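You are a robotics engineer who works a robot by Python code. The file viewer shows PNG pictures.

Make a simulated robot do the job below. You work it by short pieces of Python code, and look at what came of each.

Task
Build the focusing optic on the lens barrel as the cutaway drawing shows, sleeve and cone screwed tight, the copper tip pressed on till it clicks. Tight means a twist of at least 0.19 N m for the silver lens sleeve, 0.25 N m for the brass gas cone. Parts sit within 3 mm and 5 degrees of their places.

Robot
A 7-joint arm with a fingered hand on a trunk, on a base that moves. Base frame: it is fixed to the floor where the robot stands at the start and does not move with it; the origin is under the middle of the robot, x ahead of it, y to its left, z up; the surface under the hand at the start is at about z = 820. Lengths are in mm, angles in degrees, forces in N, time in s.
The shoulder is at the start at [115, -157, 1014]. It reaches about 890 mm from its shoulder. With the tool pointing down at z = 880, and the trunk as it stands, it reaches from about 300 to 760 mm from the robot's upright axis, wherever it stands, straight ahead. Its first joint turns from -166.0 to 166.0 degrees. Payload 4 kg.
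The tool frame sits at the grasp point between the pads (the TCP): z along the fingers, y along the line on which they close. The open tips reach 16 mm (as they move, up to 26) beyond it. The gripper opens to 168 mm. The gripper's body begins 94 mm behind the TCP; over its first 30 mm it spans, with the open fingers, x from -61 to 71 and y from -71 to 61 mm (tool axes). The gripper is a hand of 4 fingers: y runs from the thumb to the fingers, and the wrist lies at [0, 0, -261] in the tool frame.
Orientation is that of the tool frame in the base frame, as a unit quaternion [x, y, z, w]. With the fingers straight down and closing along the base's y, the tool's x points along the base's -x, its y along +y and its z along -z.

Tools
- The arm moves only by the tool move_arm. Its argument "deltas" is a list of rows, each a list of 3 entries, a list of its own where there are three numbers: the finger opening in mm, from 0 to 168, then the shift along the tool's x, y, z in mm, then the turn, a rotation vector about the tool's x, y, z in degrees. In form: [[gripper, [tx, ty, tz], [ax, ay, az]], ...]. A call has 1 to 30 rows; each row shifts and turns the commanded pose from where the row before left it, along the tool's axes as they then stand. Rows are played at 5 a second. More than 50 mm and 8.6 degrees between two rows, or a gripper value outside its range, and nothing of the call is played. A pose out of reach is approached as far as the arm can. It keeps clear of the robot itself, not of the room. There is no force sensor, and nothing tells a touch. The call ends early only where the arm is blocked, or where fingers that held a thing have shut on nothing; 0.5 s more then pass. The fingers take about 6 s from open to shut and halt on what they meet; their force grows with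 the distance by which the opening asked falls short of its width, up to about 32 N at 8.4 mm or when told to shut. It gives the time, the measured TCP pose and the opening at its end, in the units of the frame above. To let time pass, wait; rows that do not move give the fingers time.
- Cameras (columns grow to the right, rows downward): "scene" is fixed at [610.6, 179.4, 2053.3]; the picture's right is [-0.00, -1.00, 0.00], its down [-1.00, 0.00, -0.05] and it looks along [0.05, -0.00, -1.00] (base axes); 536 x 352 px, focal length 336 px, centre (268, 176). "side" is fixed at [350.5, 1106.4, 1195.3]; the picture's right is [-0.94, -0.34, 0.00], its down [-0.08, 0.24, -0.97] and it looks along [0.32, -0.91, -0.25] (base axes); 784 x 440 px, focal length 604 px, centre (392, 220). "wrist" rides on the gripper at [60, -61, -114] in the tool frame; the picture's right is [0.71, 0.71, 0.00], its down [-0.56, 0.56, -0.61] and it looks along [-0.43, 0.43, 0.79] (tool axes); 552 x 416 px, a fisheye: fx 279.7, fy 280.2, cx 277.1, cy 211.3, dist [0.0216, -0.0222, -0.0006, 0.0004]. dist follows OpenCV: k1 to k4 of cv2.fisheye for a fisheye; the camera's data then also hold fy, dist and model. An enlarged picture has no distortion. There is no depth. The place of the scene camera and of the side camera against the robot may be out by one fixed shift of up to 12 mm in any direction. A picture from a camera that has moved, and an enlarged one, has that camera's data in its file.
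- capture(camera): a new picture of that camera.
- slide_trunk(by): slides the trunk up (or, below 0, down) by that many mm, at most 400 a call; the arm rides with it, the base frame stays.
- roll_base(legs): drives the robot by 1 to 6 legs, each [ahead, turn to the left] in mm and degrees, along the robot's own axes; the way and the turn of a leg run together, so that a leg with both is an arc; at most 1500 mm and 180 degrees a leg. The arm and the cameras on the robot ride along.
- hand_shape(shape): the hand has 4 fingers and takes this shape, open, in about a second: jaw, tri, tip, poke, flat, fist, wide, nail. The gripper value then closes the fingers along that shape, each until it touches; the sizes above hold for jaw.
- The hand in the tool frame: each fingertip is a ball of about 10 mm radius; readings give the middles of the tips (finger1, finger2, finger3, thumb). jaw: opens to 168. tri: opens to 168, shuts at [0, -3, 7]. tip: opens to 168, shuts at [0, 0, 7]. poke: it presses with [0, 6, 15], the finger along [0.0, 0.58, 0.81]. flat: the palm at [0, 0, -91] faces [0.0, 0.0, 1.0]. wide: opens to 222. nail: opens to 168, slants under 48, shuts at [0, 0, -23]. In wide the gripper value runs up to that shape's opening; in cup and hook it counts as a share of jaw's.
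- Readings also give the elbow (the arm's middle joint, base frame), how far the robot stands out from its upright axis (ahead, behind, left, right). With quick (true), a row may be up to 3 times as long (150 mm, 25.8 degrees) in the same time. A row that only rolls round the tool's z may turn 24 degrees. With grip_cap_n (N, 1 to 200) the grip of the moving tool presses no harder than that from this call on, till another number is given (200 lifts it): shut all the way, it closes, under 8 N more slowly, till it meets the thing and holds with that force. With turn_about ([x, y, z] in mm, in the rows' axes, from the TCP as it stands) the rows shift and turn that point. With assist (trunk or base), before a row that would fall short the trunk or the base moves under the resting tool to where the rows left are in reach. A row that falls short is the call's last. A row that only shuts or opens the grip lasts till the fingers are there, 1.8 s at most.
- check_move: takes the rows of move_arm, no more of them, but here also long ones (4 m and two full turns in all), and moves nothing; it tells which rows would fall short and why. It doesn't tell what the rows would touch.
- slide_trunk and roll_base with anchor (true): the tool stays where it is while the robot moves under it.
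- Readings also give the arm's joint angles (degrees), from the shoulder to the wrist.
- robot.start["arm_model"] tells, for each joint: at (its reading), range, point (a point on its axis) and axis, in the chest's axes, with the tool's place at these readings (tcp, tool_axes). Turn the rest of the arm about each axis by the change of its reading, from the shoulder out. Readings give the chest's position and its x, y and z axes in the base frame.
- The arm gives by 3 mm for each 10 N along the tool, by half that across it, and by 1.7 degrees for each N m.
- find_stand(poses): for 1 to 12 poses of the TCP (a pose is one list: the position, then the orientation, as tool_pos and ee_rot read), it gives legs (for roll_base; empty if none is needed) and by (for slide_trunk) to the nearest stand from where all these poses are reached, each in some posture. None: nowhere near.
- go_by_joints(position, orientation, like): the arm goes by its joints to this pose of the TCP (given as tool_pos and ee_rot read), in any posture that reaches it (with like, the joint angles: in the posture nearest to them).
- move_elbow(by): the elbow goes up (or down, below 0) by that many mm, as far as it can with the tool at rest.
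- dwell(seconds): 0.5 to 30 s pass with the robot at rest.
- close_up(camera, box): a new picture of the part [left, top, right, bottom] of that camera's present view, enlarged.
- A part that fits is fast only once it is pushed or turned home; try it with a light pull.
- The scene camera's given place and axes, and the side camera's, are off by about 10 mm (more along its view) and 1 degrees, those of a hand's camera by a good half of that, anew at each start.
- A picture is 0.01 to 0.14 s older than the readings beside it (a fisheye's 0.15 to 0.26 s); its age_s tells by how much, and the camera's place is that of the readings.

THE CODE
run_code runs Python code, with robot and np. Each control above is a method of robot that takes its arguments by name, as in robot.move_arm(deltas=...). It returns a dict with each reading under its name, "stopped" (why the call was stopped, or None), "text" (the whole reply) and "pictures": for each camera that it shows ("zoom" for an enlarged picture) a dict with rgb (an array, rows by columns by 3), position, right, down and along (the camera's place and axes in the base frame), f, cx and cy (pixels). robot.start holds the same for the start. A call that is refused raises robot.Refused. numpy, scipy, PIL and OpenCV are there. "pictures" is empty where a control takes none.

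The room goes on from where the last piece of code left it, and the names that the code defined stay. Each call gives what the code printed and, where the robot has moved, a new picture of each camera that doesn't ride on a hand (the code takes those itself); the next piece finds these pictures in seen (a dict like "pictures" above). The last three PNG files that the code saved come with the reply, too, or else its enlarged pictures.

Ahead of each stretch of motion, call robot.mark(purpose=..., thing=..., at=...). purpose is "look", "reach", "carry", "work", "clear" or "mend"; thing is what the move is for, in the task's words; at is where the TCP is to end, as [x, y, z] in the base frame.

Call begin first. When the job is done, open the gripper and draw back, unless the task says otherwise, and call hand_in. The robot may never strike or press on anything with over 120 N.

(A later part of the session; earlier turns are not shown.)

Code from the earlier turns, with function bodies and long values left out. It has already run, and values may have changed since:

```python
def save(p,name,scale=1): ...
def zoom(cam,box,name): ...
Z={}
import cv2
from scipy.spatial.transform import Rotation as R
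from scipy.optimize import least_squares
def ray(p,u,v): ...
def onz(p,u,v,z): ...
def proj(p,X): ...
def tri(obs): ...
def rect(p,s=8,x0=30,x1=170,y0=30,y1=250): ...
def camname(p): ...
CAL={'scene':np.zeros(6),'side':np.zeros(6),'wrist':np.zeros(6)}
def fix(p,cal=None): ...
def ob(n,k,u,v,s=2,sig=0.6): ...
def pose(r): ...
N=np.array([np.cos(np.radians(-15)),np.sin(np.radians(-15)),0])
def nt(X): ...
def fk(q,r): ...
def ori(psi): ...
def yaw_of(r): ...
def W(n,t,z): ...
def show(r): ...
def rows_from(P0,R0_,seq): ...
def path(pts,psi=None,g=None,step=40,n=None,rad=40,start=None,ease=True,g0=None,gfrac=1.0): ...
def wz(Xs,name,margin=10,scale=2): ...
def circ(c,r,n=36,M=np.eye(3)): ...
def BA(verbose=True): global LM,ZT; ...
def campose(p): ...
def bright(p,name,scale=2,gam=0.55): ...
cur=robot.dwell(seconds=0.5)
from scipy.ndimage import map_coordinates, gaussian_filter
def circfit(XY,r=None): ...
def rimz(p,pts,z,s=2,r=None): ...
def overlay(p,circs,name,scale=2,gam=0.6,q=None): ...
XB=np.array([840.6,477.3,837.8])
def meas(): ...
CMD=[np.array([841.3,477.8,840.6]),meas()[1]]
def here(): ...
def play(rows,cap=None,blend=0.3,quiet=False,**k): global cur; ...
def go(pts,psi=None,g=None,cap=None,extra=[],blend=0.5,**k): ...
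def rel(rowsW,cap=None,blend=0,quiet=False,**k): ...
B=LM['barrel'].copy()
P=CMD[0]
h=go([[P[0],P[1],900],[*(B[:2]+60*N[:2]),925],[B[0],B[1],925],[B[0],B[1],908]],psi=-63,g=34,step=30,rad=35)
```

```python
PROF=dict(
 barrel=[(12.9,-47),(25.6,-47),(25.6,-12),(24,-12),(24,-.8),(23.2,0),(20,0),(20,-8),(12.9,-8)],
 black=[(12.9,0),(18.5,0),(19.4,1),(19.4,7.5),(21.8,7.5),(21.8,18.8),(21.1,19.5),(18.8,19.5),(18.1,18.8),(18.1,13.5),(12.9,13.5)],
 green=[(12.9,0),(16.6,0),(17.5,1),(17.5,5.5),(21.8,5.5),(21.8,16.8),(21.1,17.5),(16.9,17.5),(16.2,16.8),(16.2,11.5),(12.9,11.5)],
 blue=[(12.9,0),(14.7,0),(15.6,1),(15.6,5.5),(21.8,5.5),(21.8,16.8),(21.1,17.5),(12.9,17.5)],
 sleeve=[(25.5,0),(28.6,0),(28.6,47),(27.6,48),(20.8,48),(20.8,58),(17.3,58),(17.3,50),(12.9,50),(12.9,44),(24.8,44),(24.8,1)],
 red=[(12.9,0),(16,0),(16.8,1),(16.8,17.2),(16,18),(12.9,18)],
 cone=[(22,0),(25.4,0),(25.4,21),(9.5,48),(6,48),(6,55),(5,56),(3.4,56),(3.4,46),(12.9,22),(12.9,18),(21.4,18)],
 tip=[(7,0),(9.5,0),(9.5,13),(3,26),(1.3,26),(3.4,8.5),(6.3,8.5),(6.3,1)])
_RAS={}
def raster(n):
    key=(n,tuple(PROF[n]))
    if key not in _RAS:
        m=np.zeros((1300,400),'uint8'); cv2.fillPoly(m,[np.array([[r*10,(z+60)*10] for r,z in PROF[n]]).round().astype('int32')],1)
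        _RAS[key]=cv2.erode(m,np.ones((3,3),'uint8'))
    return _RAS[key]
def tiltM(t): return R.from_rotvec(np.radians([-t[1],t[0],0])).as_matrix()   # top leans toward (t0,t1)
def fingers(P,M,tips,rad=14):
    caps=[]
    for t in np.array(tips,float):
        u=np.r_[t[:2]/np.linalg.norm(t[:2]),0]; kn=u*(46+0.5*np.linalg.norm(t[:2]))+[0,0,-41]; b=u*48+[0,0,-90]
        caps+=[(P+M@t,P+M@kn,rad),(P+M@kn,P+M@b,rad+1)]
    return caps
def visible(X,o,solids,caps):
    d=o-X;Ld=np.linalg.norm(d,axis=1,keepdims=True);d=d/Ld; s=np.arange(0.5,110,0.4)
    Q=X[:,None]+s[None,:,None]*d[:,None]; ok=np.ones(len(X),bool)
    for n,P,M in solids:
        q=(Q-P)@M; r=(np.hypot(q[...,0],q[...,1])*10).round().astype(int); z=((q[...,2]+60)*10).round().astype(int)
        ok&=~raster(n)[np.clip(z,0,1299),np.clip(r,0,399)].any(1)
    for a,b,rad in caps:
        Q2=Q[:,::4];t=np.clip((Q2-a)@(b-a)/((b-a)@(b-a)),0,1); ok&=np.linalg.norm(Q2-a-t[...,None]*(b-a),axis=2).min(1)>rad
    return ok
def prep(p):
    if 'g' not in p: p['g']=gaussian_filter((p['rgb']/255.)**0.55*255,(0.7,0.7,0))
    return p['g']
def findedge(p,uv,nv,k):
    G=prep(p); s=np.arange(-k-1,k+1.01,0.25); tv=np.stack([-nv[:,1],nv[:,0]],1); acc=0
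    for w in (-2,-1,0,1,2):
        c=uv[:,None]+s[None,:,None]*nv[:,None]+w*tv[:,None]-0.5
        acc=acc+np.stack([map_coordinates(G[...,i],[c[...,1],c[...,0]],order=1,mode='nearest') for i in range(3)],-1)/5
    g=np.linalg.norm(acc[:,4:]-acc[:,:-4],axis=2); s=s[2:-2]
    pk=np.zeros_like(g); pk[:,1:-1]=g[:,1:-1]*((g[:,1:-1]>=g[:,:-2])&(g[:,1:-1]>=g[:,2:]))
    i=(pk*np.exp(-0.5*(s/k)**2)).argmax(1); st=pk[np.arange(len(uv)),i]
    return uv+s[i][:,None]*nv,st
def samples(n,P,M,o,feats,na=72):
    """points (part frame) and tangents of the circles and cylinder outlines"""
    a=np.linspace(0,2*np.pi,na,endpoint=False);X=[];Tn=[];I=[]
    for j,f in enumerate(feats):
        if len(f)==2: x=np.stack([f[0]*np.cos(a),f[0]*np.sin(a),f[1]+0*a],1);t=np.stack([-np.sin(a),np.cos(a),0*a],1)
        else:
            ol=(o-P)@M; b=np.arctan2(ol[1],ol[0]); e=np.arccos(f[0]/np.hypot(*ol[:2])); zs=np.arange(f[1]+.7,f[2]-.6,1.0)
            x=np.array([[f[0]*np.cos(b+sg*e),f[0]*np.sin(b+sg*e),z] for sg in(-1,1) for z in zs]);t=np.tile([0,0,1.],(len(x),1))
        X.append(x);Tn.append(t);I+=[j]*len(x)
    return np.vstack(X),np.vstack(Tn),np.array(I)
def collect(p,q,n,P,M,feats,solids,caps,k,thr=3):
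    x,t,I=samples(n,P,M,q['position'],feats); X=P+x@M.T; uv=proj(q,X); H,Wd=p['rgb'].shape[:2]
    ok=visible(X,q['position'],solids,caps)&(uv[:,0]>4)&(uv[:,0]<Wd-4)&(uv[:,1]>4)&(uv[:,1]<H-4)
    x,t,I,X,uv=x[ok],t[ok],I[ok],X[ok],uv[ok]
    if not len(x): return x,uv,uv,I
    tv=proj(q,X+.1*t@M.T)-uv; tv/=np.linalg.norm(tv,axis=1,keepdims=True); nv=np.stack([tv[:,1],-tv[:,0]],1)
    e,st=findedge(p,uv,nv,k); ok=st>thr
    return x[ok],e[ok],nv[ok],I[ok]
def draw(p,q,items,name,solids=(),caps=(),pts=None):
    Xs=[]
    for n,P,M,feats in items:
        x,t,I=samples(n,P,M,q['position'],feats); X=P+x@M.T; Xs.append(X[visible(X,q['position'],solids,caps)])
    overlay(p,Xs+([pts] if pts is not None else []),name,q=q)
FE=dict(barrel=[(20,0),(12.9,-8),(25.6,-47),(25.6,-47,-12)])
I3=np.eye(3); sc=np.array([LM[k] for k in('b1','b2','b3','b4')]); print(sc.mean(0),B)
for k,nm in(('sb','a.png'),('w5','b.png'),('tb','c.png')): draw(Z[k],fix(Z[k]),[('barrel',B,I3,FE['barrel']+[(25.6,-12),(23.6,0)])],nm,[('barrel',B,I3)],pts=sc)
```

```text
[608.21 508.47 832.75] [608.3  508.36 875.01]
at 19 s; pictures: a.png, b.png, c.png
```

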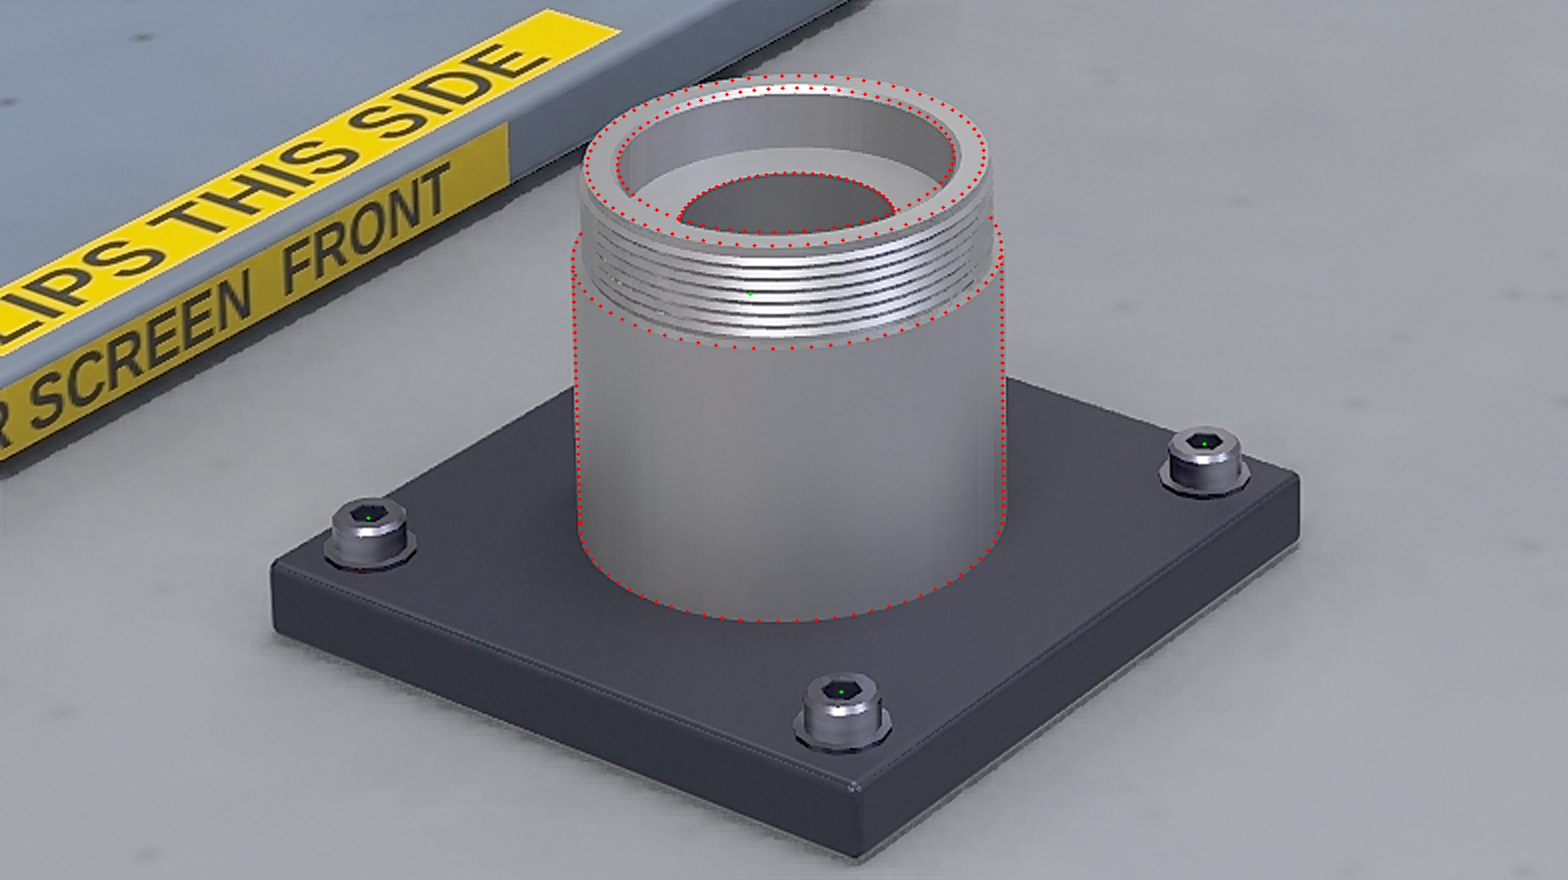

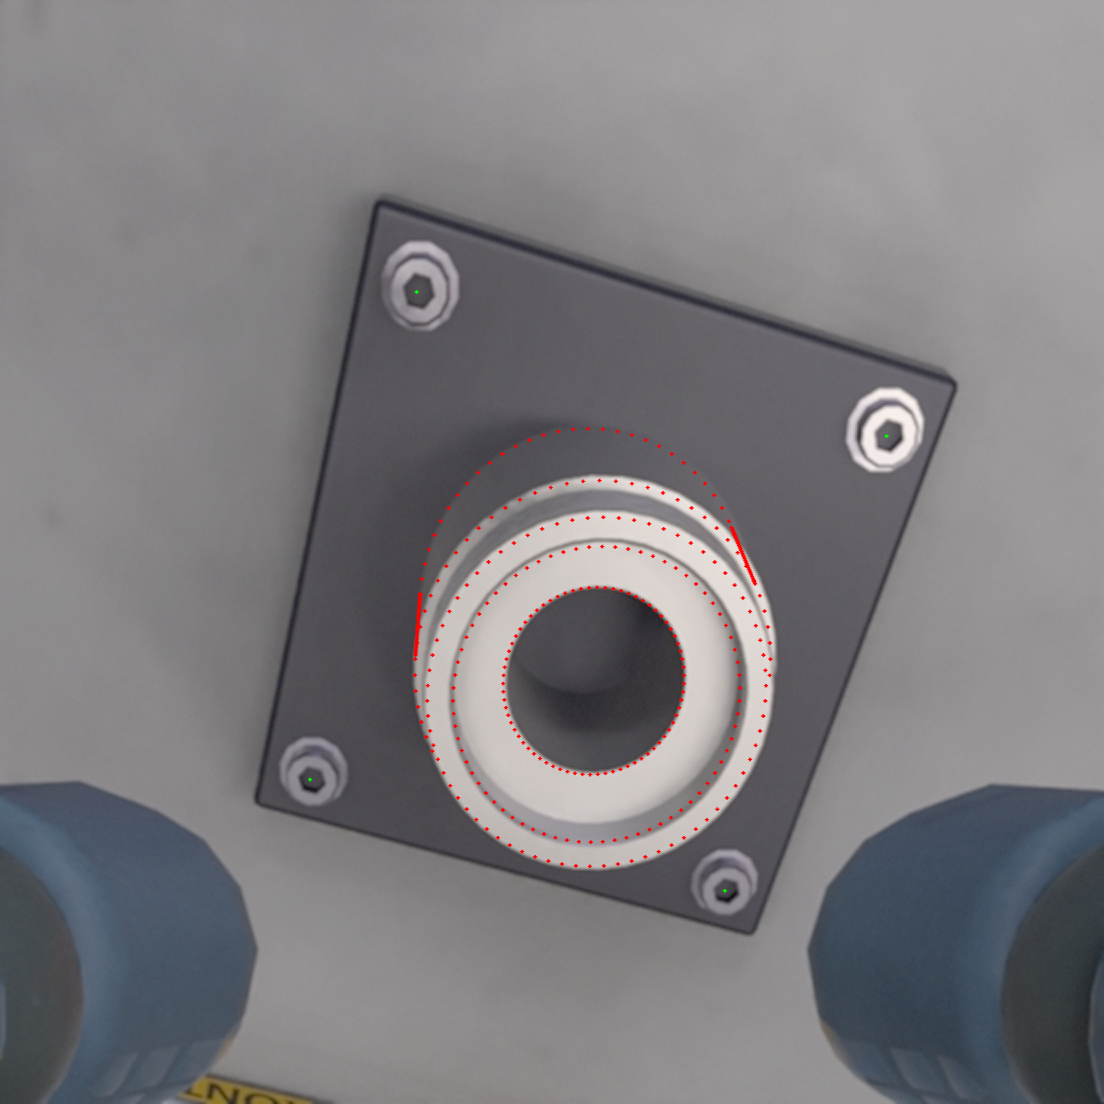

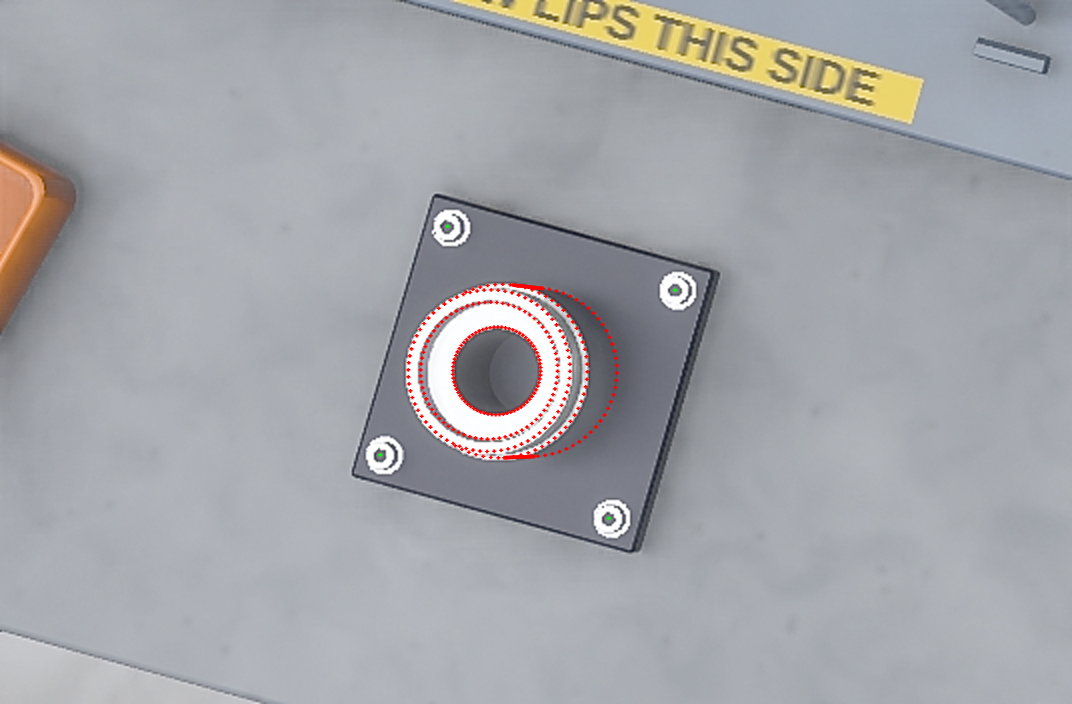

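```python
B=np.array([608.22,508.43,875.1])
PROF['barrel']=[(13,-47),(26,-47),(26,-12),(24.2,-12),(24.2,-.8),(23.4,0),(20.6,0),(20,-.7),(20,-8),(13,-8)]
FE['barrel']=[(20.6,0),(12.9,-8),(25.9,-47),(25.9,-47,-12)]
FE['black']=[(21.8,18.8),(12.9,13.5),(21.8,7.5),(19.4,1,7.5),(18.1,18.8)]
STACK=[('barrel',B,I3)]
def screwpts(p,q,solids,caps):
    out=[]; G=prep(p).mean(2)
    for X in sc:
        ring=circ(X,3.0,16); uv=proj(q,ring)
        if uv.min()<8 or uv.max()>G.shape[0]-8 or not visible(ring,q['position'],solids,caps).all(): continue
        rr=[proj(q,circ(X,r,16))-.5 for r in(0.8,1.7,3.0)]
        d=np.arange(-8,8.01,.25); dx,dy=np.meshgrid(d,d)
        m=[map_coordinates(G,[u[:,1,None,None]+dy,u[:,0,None,None]+dx],order=1).mean(0) for u in rr]
        s=gaussian_filter(m[2]-.3*m[0]-.7*m[1],3); i=np.unravel_index(s.argmax(),s.shape)
        out.append((X,proj(q,X)[0]+[dx[i],dy[i]]))
    return out
def fitheld(n,pw,ps,P0,t0=(0,0),v0=np.zeros(6),man=(),ks=(6,4,2.5,2),statf=None,names=('a.png','b.png'),feats=None,tsig=3):
    """pose of the held part n against the stack; man: hand-picked (picture,'part'|'world',X,u,v) for the first guess"""
    x=np.r_[v0,P0,t0].astype(float); qs=fix(ps); feats=feats or FE[n]
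    statf=statf or {s[0]:FE[s[0]] for s in STACK}
    qw=lambda x:fix(pw,{'wrist':CAL['wrist']+x[:6]})
    prior=lambda x:np.r_[x[:6]/[3,3,3,.2,.2,.2],x[9:]/tsig]
    def toolpose(x):
        Pn,Mn=campose(pw); a,b=fix(pw),qw(x); A=np.stack([a['right'],a['down'],a['along']],1);Bm=np.stack([b['right'],b['down'],b['along']],1)
        return b['position']+Bm@A.T@(Pn-a['position']),Bm@A.T@Mn
    if man:
        def f0(x):
            return np.concatenate([prior(x),(x[6:9]-P0)/3]+[proj(qw(x) if c=='w' else qs,x[6:9]+tiltM(x[9:])@X if w=='part' else X)[0]-[u/2,v/2] for c,w,X,u,v in man])
        x=least_squares(f0,x).x
    for k in ks:
        sol=STACK+[(n,x[6:9],tiltM(x[9:]))]; caps=fingers(*toolpose(x),pw['rd']['fingertips']); q=qw(x)
        E=[('w','part',collect(pw,q,n,x[6:9],tiltM(x[9:]),feats,sol,caps,k)),('s','part',collect(ps,qs,n,x[6:9],tiltM(x[9:]),feats,sol,caps,k))]
        for m,Pm,Mm in STACK:
            if m in statf:
                c=collect(pw,q,m,Pm,Mm,statf[m],sol,caps,k); E.append(('w',m,(Pm+c[0]@Mm.T,)+c[1:]))
        E=[e for e in E if len(e[2][0])]; SP=screwpts(pw,q,sol,caps)
        def res(x):
            q=qw(x); return [((proj(q if c=='w' else qs,x[6:9]+X@tiltM(x[9:]).T if w=='part' else X)-e)*nv).sum(1) for c,w,(X,e,nv,I) in E]
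        def f(x):
            q=qw(x); r=np.concatenate(res(x)); r=np.sign(r)*np.sqrt(np.log1p((r/.7)**2))*.7
            return np.concatenate([r,prior(x)]+[(proj(q,X)[0]-uv)/.4 for X,uv in SP])
        s=least_squares(f,x); x=s.x
    for (c,w,(X,e,nv,I)),r in zip(E,res(x)): print(' ',c,w,[(int(j),int((I==j).sum()),round(float(np.median(np.abs(r[I==j]))),2)) for j in np.unique(I)])
    print('  screws',[proj(qw(x),X)[0]-uv for X,uv in SP])
    Pt,Mt=toolpose(x); sol=STACK+[(n,x[6:9],tiltM(x[9:]))]
    print('view',x[:6],'\npart-B',x[6:9]-B,'tilt',x[9:],'sd',np.sqrt(np.diag(np.linalg.inv(s.jac.T@s.jac)))[6:],'\ntool-B',Pt-B,'tool lean',-np.degrees(Mt[:2,2]),'in hand',Mt.T@(x[6:9]-Pt))
    it=[(n,x[6:9],tiltM(x[9:]),feats)]+[(m,Pm,Mm,statf[m]) for m,Pm,Mm in STACK if m in statf]
    draw(pw,qw(x),it,names[0],sol,caps,sc); draw(ps,qs,it,names[1],sol,caps,sc)
    return x
x=fitheld('black',Z['w11'],Z['sb1'],B+[0,0,12],man=[('w','world',sc[2],281,282),('w','world',sc[1],859,257),('w','world',sc[0],811,755),('w','part',[0,0,19],551,836),('s','part',[0,0,19],824,255)])
```

```text
w part [(0, 24, 0.2), (1, 65, 0.27), (2, 3, 1.03), (4, 36, 0.29)]
  s part [(0, 7, 0.05), (2, 11, 0.72), (3, 4, 0.5), (4, 6, 0.36)]
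  w barrel [(0, 21, 1.68), (1, 33, 0.76), (2, 23, 0.23)]
  screws [array([ 0.04, -0.26]), array([ 0.01, -0.28])]
view [-3.   -0.58 -0.15 -0.02 -0.03  0.11] 
part-B [-1.75 -3.92 10.87] tilt [-0.98 -0.94] sd [0.11 0.16 0.13 0.17 0.3 ] 
tool-B [-1.47 -2.73 32.9 ] tool lean [-0.32 -0.28] in hand [-0.97 -0.95 22.02]
at 19 s; pictures: a.png, b.png
```

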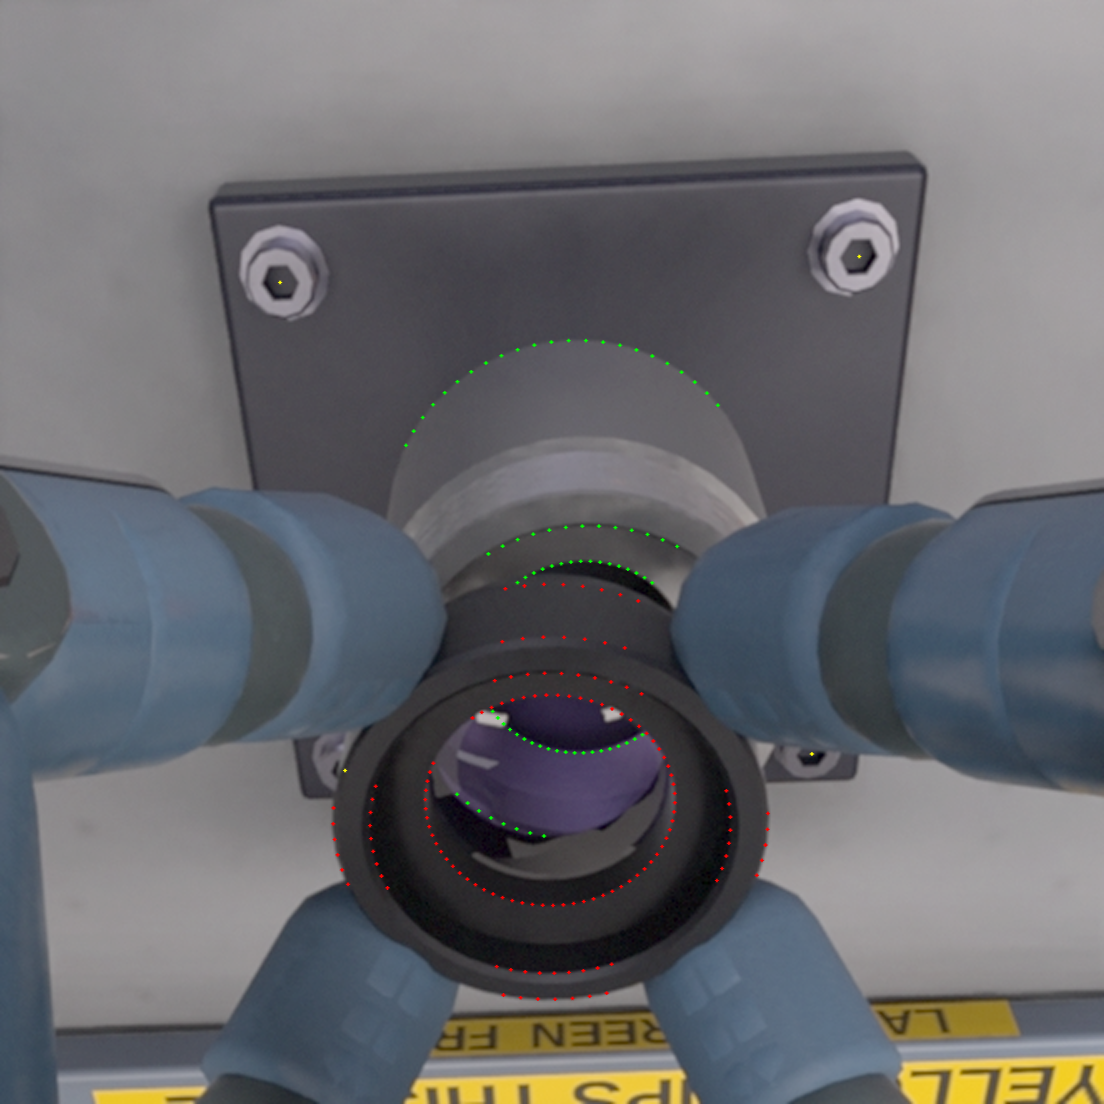

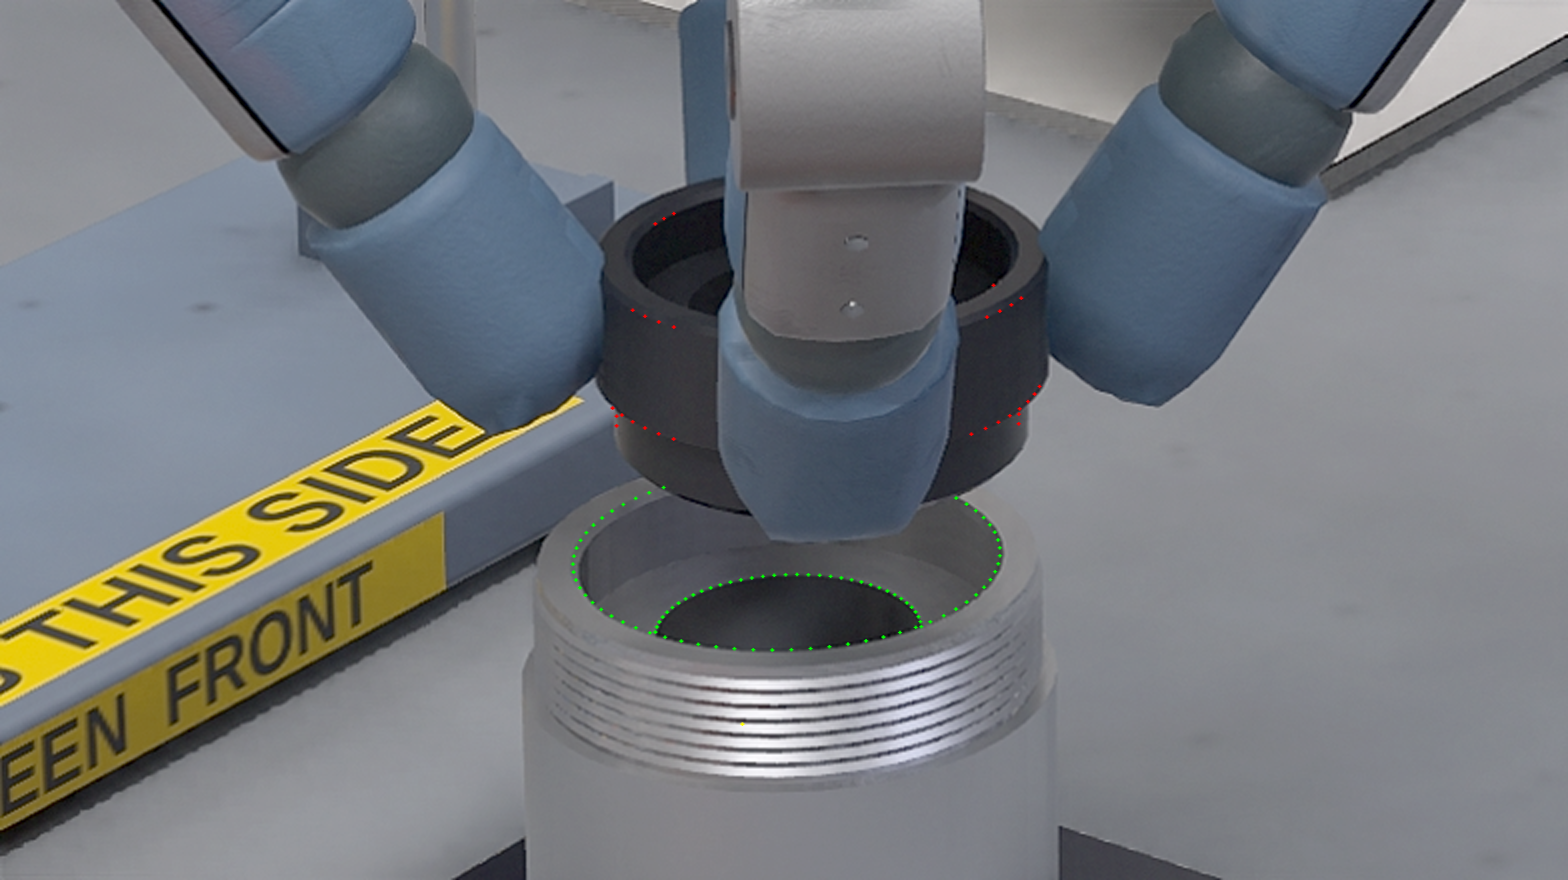

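```python
fingers.__defaults__=(12.5,)
FE['black']=[(21.8,18.8),(12.9,13.5),(19.5,1),(19.5,1,7.5),(18.1,18.8)]
x=fitheld('black',Z['w11'],Z['sb1'],x[6:9],x[9:],x[:6],ks=(3,2,2))
def correct(x,goal,g,nrows=2,tiltgain=1.0,depth=22,cap=None):
    """shift and level the held part (pose x) so that its foot comes to goal"""
    t=-x[9:]*tiltgain; rv=np.array([-t[1],t[0],0])
    d=np.array(goal)-x[6:9]-(R.from_rotvec(np.radians(rv)).apply([0,0,-depth])-[0,0,-depth])
    return rel([[g,d/nrows,0,rv/nrows]]*nrows,cap=cap)
def look(box=[280,285,410,358],top=None):
    P=here()[0]
    pw=wz(np.vstack([circ(P+[0,0,top or 0],30),circ(B-[0,0,42],56)]),None,margin=4); ps=robot.close_up(camera='side',box=box)['pictures']['zoom']; return pw,ps
h=correct(x,B+[0,0,3],34)
pw,ps=look()
x=fitheld('black',pw,ps,B+[0,0,3],(0,0),x[:6],ks=(8,6,4,2.5,2))
```

```text
w part [(0, 33, 0.2), (1, 70, 0.26), (2, 10, 2.06), (4, 44, 0.29)]
  s part [(0, 10, 0.34), (1, 3, 2.15), (2, 25, 0.47), (3, 4, 0.81), (4, 14, 0.84)]
  w barrel [(0, 23, 1.45), (1, 35, 0.73), (2, 22, 0.14)]
  screws [array([ 0.17, -0.21]), array([-0.24, -0.3 ])]
view [-2.73 -0.44 -0.05  0.02 -0.08  0.05] 
part-B [-1.64 -3.84 10.79] tilt [-0.94 -0.85] sd [0.08 0.15 0.1  0.15 0.28] 
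tool-B [-1.36 -2.63 32.84] tool lean [-0.26 -0.22] in hand [-0.98 -0.94 22.04]
t 19.8 pos [610.4 513.9 898.7] nt [456.59 654.37] yaw -62.93 tilt [-0.54 -0.88] w 48.4 stopped None
  q [65.1, -32.6, -0.2, 140.3, 0.2, 40.8, 14.8] tips [[28.5, 0.2, 4.5], [0.4, 27.5, 5.5], [-29.5, 0.1, 4.5], [0.3, -30.1, 4.3]] base [248.7, 270.1, 74.3] chest [249.6, 268.6, 1095.1]
  cmd [610.39 512.97 900.13] meas-cmd [-0.32  1.04 -0.75] [-0.03 -0.27 -0.16] rows 2
  w part [(0, 26, 0.43), (1, 67, 0.29), (2, 9, 0.39), (4, 40, 0.51)]
  s part [(0, 7, 0.42), (1, 1, 1.41), (2, 13, 1.26), (3, 2, 1.11), (4, 10, 0.44)]
  w barrel [(0, 13, 0.26), (1, 24, 0.29), (2, 22, 0.02)]
  screws [array([-0.01, -0.52]), array([ 0.18, -0.5 ])]
view [-4.64  2.33 -1.31  0.48 -0.13  0.05] 
part-B [ 0.49 -1.15  3.23] tilt [-0.42  1.59] sd [0.09 0.14 0.12 0.18 0.3 ] 
tool-B [ 0.03  0.97 26.79] tool lean [0.94 0.59] in hand [-2.06 -0.09 23.57]
at 20 s; pictures: scene, side, a.png, b.png
```

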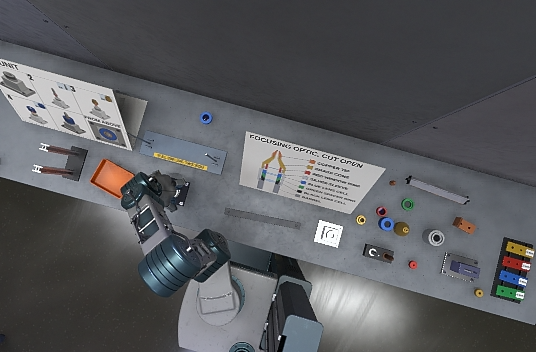

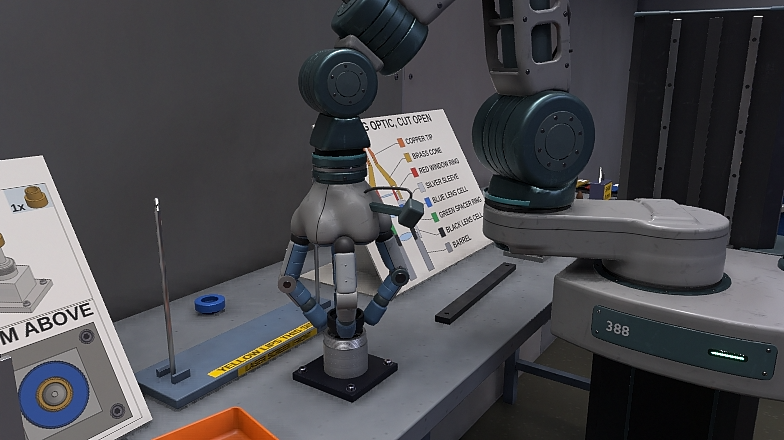

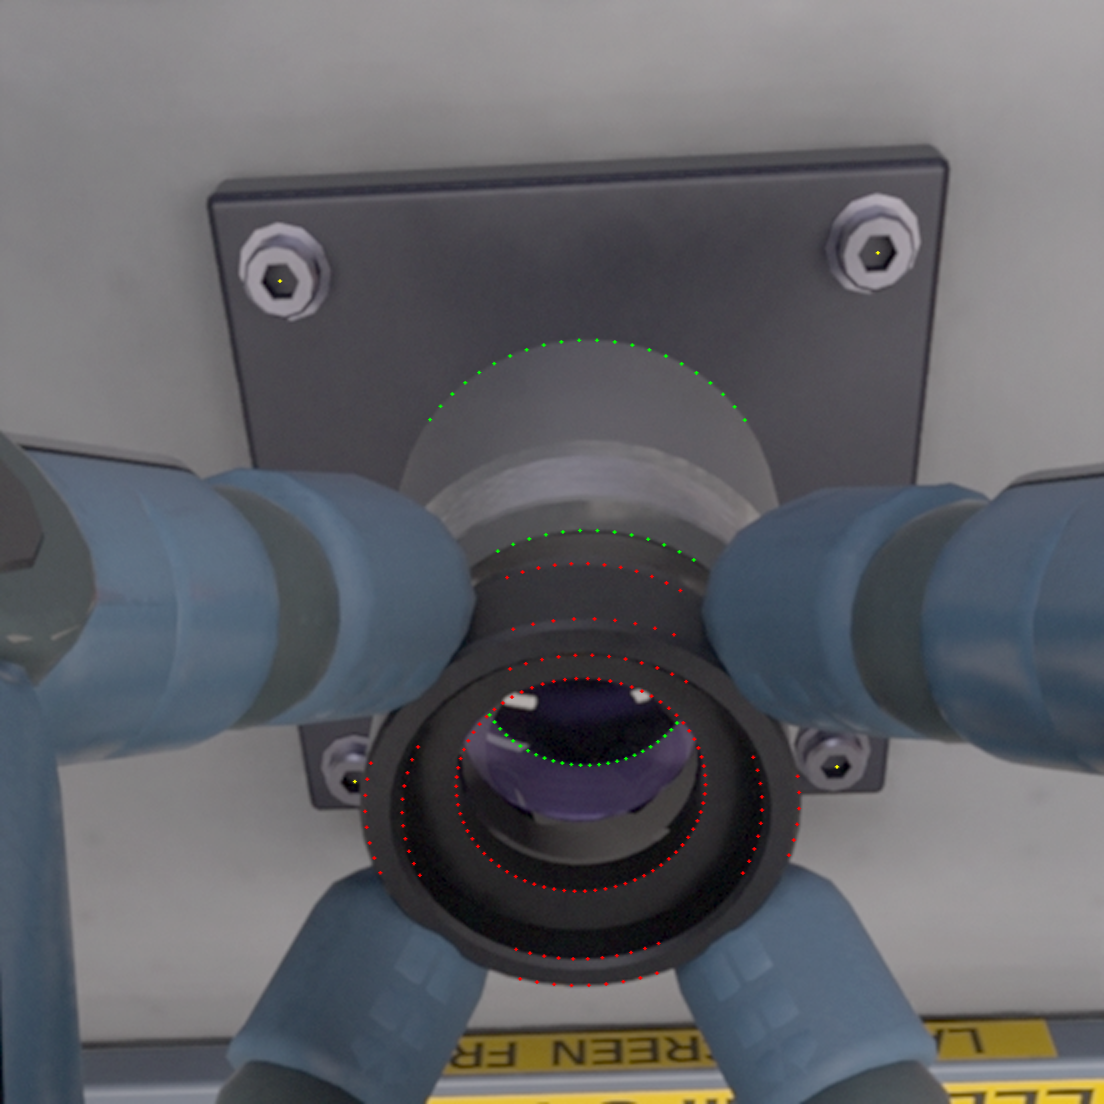

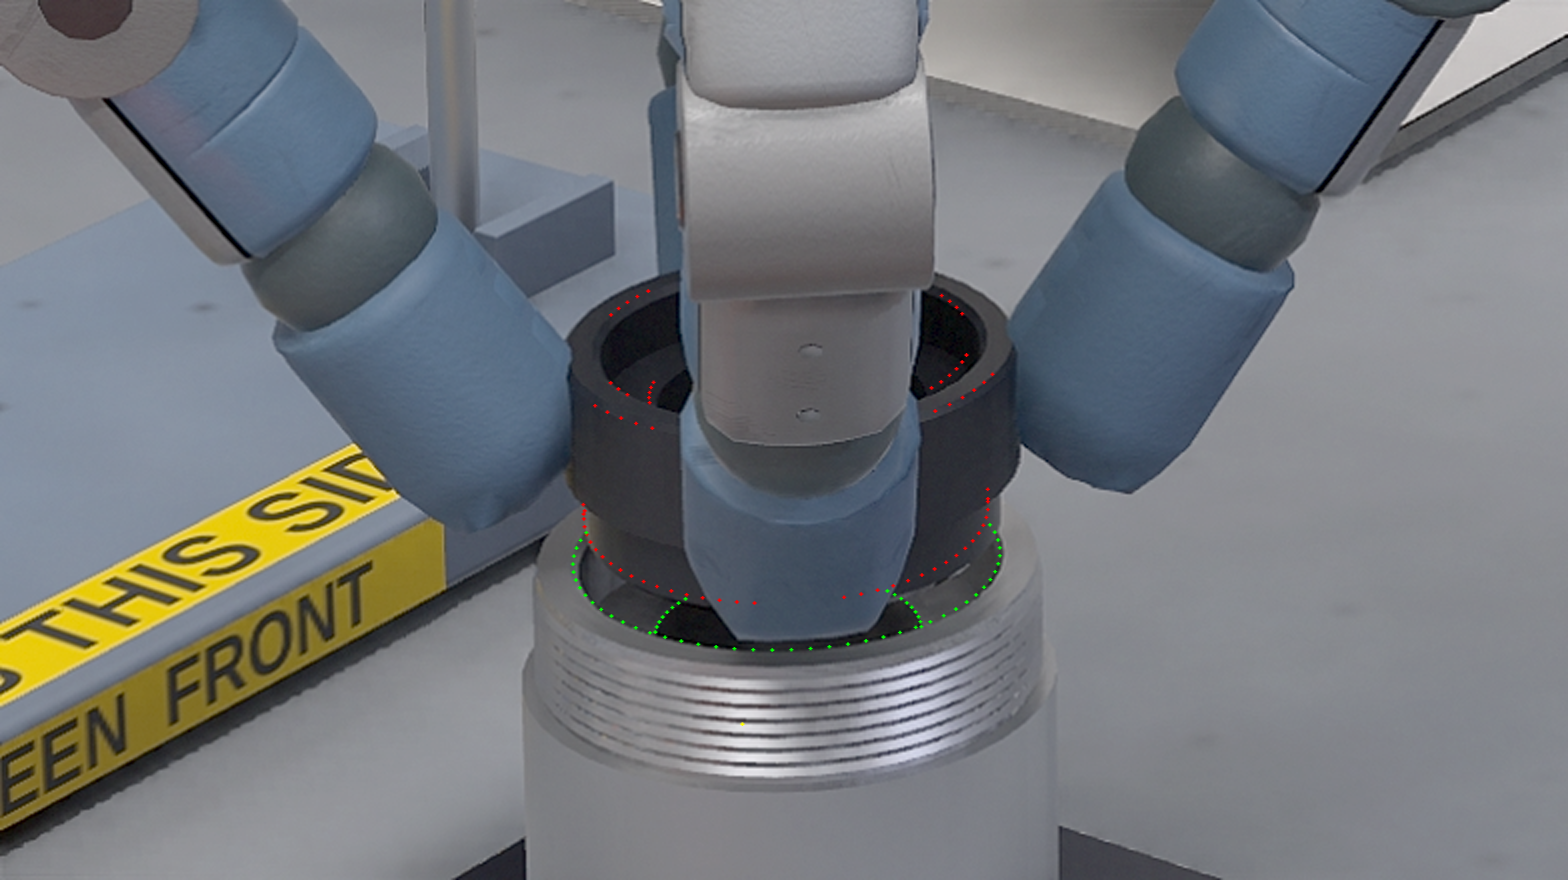

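```python
FE['black']=[(21.8,18.8),(12.9,13.5),(19.7,1),(19.7,1,7.5),(18.1,18.8)]
PROF['black'][2:4]=[(19.7,1),(19.7,7.5)]
x=fitheld('black',pw,ps,B+[0,0,3],man=[('w','world',sc[2],280,282),('w','world',sc[1],877,254),('w','world',sc[0],836,767),('w','world',sc[3],354,782),('w','part',[0,0,19],581,821),('s','part',[0,0,19],793,349),('s','part',[0,0,1],793,522)],ks=(2.5,2,2))
```

```text
w part [(0, 28, 0.52), (1, 67, 0.27), (2, 5, 1.51), (4, 42, 0.28)]
  s part [(0, 8, 0.37), (1, 2, 0.89), (2, 25, 1.03), (3, 4, 1.39), (4, 15, 0.47)]
  w barrel [(0, 8, 0.98), (1, 8, 1.96), (2, 23, 0.47)]
  screws [array([ 1.43, -0.09]), array([-1.25,  0.08])]
view [-4.95  0.15 -0.31  0.03 -0.05  0.11] 
part-B [-0.24 -0.99  2.57] tilt [-0.3   0.93] sd [0.11 0.16 0.11 0.18 0.27] 
tool-B [-0.19  0.9  25.32] tool lean [0.49 0.63] in hand [-1.53 -0.62 22.77]
at 20 s; pictures: a.png, b.png
```

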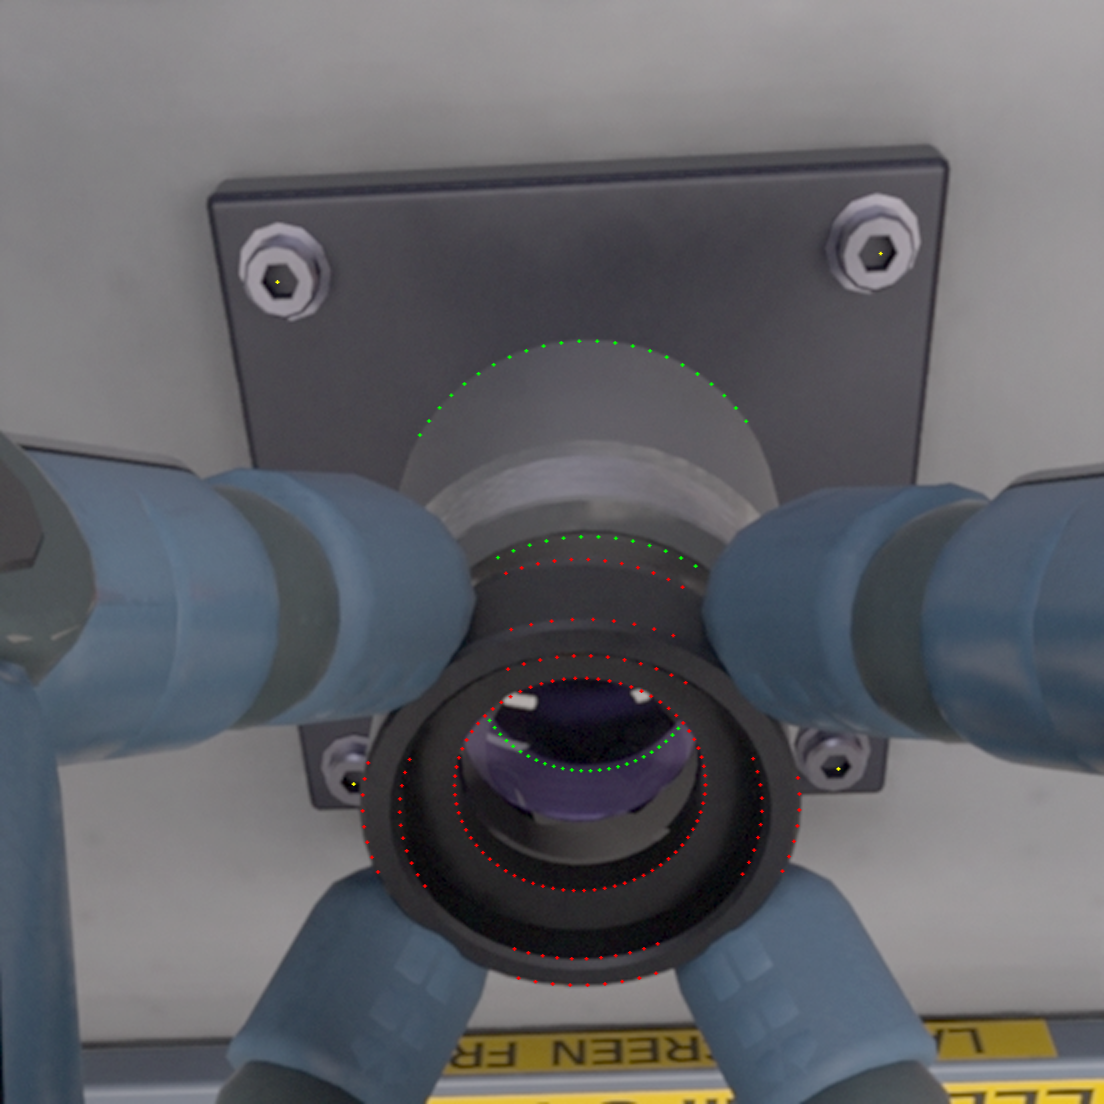

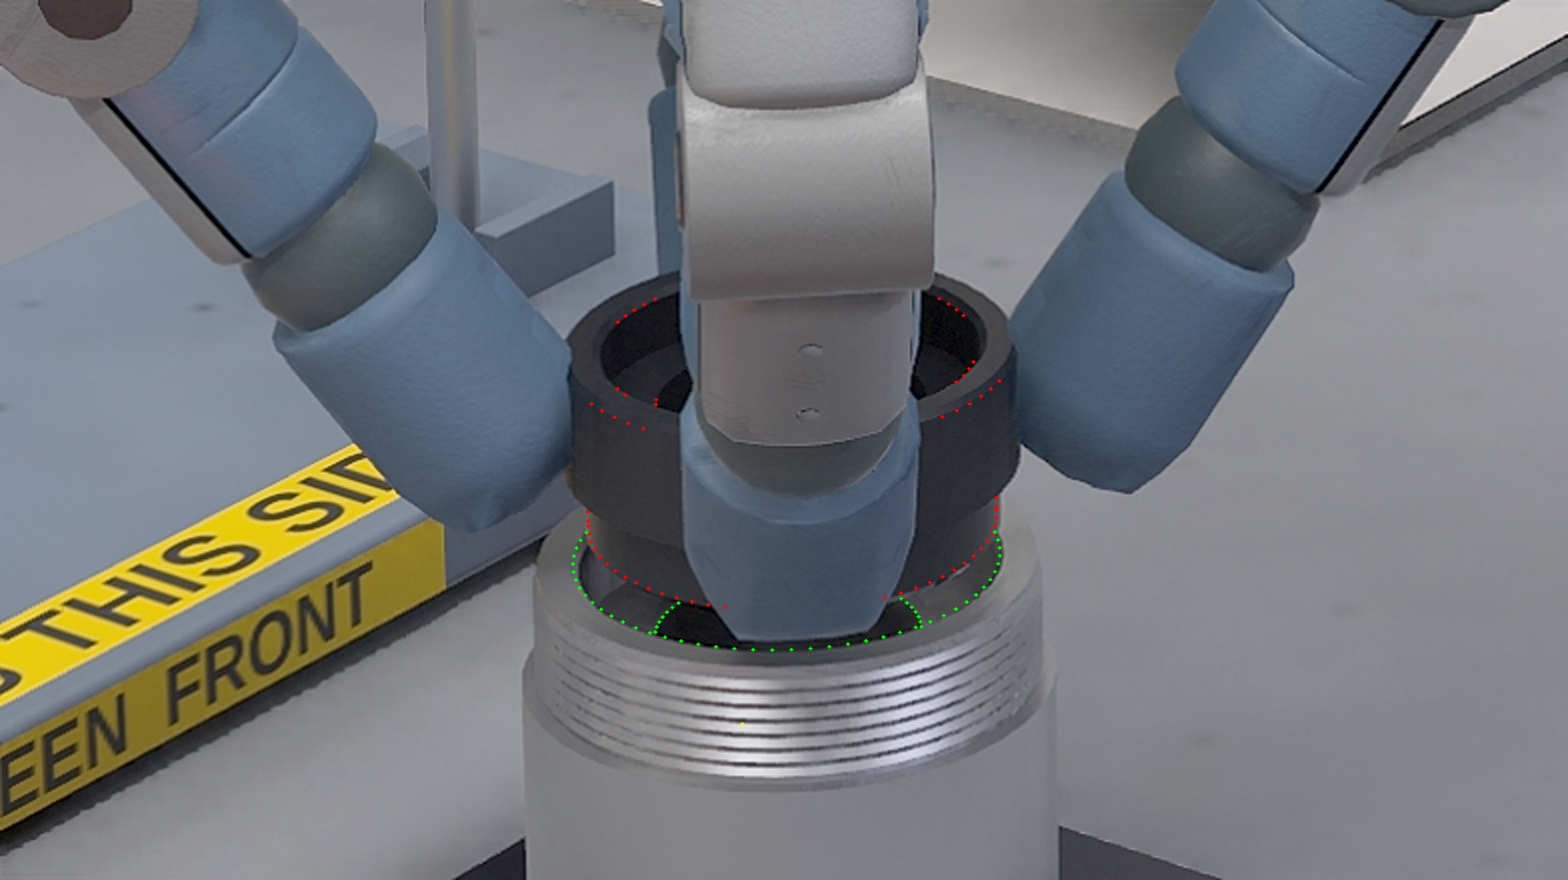

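```python
import time
pw,ps=look(); print(pw['age_s'],campose(pw)[0])
x=fitheld('black',pw,ps,x[6:9],x[9:],x[:6],ks=(4,3,2.5,2,2))
```

```text
0.184 [609.74 514.11 900.06]
  w part [(0, 27, 1.15), (1, 71, 0.55), (2, 10, 1.01), (4, 42, 0.58)]
  s part [(0, 9, 0.55), (2, 18, 1.38), (3, 3, 0.26), (4, 13, 0.42)]
  w barrel [(0, 13, 0.47), (1, 24, 0.24), (2, 23, 0.05)]
  screws [array([-0.04, -0.39]), array([ 0.21, -0.39])]
view [-4.85  1.93 -1.61  0.34 -0.09  0.1 ] 
part-B [ 0.81 -1.38  2.9 ] tilt [-1.73  1.78] sd [0.09 0.14 0.1  0.18 0.27] 
tool-B [-0.2   0.94 26.99] tool lean [0.79 0.57] in hand [-2.46  0.26 24.1 ]
at 20 s; pictures: a.png, b.png
```

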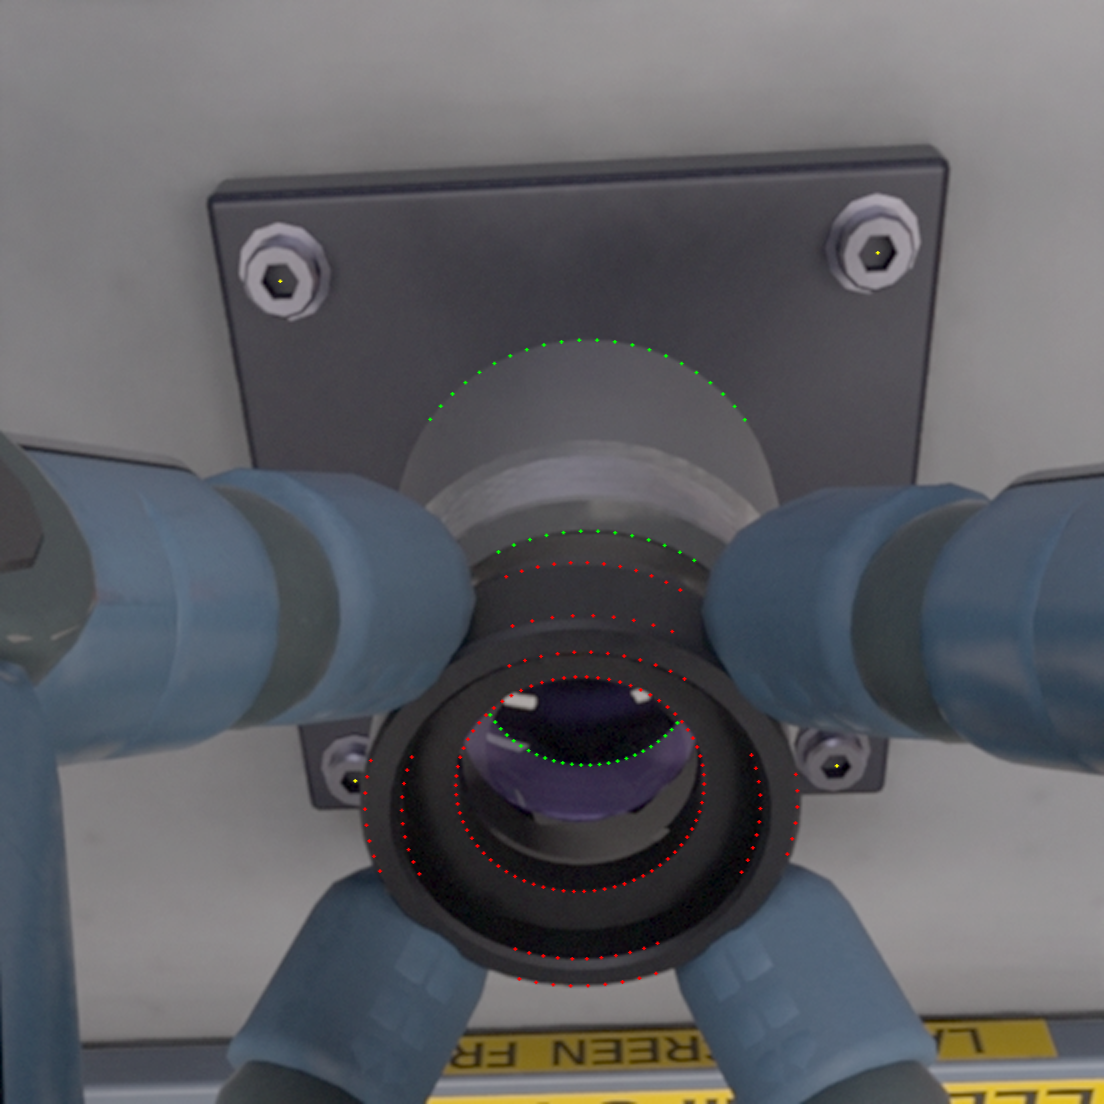

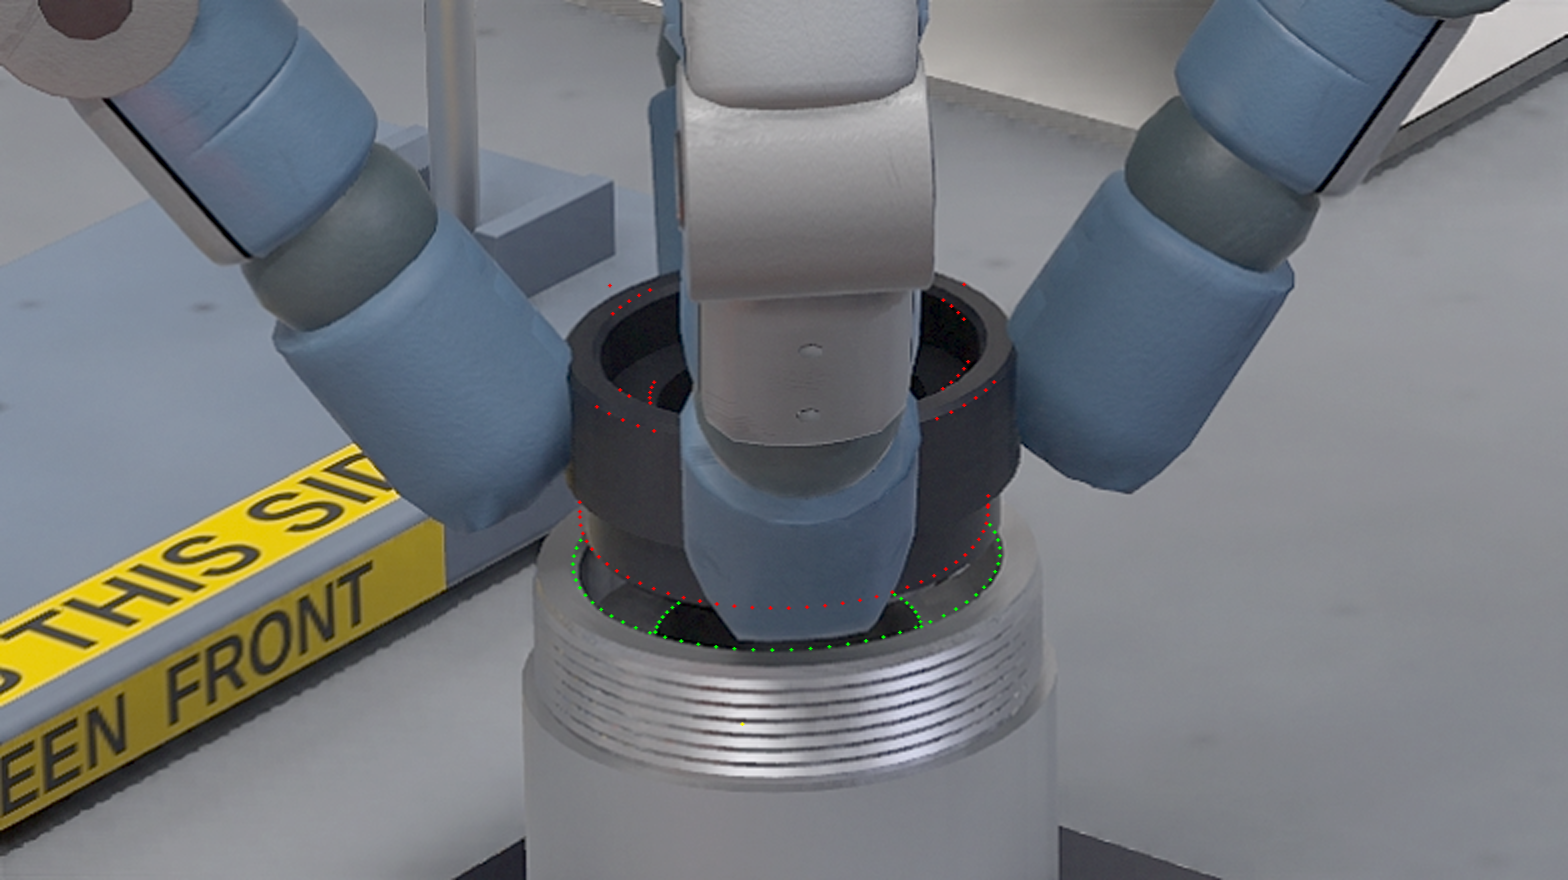

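```python
cur=robot.dwell(seconds=0.5); show(cur)
pw,ps=look(); print(pw['age_s'],campose(pw)[0])
x=fitheld('black',pw,ps,B+[-.2,-.8,2.6],(0,0),[-4.8,0,0,0,0,0],ks=(4,3,2.5,2,2))
```

```text
t 20.3 pos [610.5 513.8 899. ] nt [456.72 654.3 ] yaw -63.03 tilt [-0.46 -0.53] w 48.4 stopped None
  q [65.1, -32.6, -0.3, 140.3, 0.2, 40.7, 14.8] tips [[28.5, 0.2, 4.5], [0.4, 27.5, 5.5], [-29.5, 0.1, 4.5], [0.3, -30.1, 4.3]] base [248.7, 270.1, 74.3] chest [249.5, 268.4, 1095.1]
0.192 [609.78 513.99 900.41]
  w part [(0, 31, 0.24), (1, 69, 0.24), (2, 8, 1.24), (4, 45, 0.23)]
  s part [(0, 11, 0.24), (2, 27, 0.78), (3, 4, 0.62), (4, 15, 0.26)]
  w barrel [(0, 13, 1.47), (1, 27, 0.27), (2, 23, 0.06)]
  screws [array([-0.17, -0.3 ]), array([ 0.28, -0.27])]
view [-3.69 -0.34 -0.54  0.08  0.    0.07] 
part-B [-0.99  0.71  3.55] tilt [0.09 0.3 ] sd [0.09 0.14 0.09 0.14 0.21] 
tool-B [-0.31  2.32 25.45] tool lean [0.46 0.54] in hand [-1.02 -1.08 21.92]
at 20 s; pictures: scene, side, a.png, b.png
```

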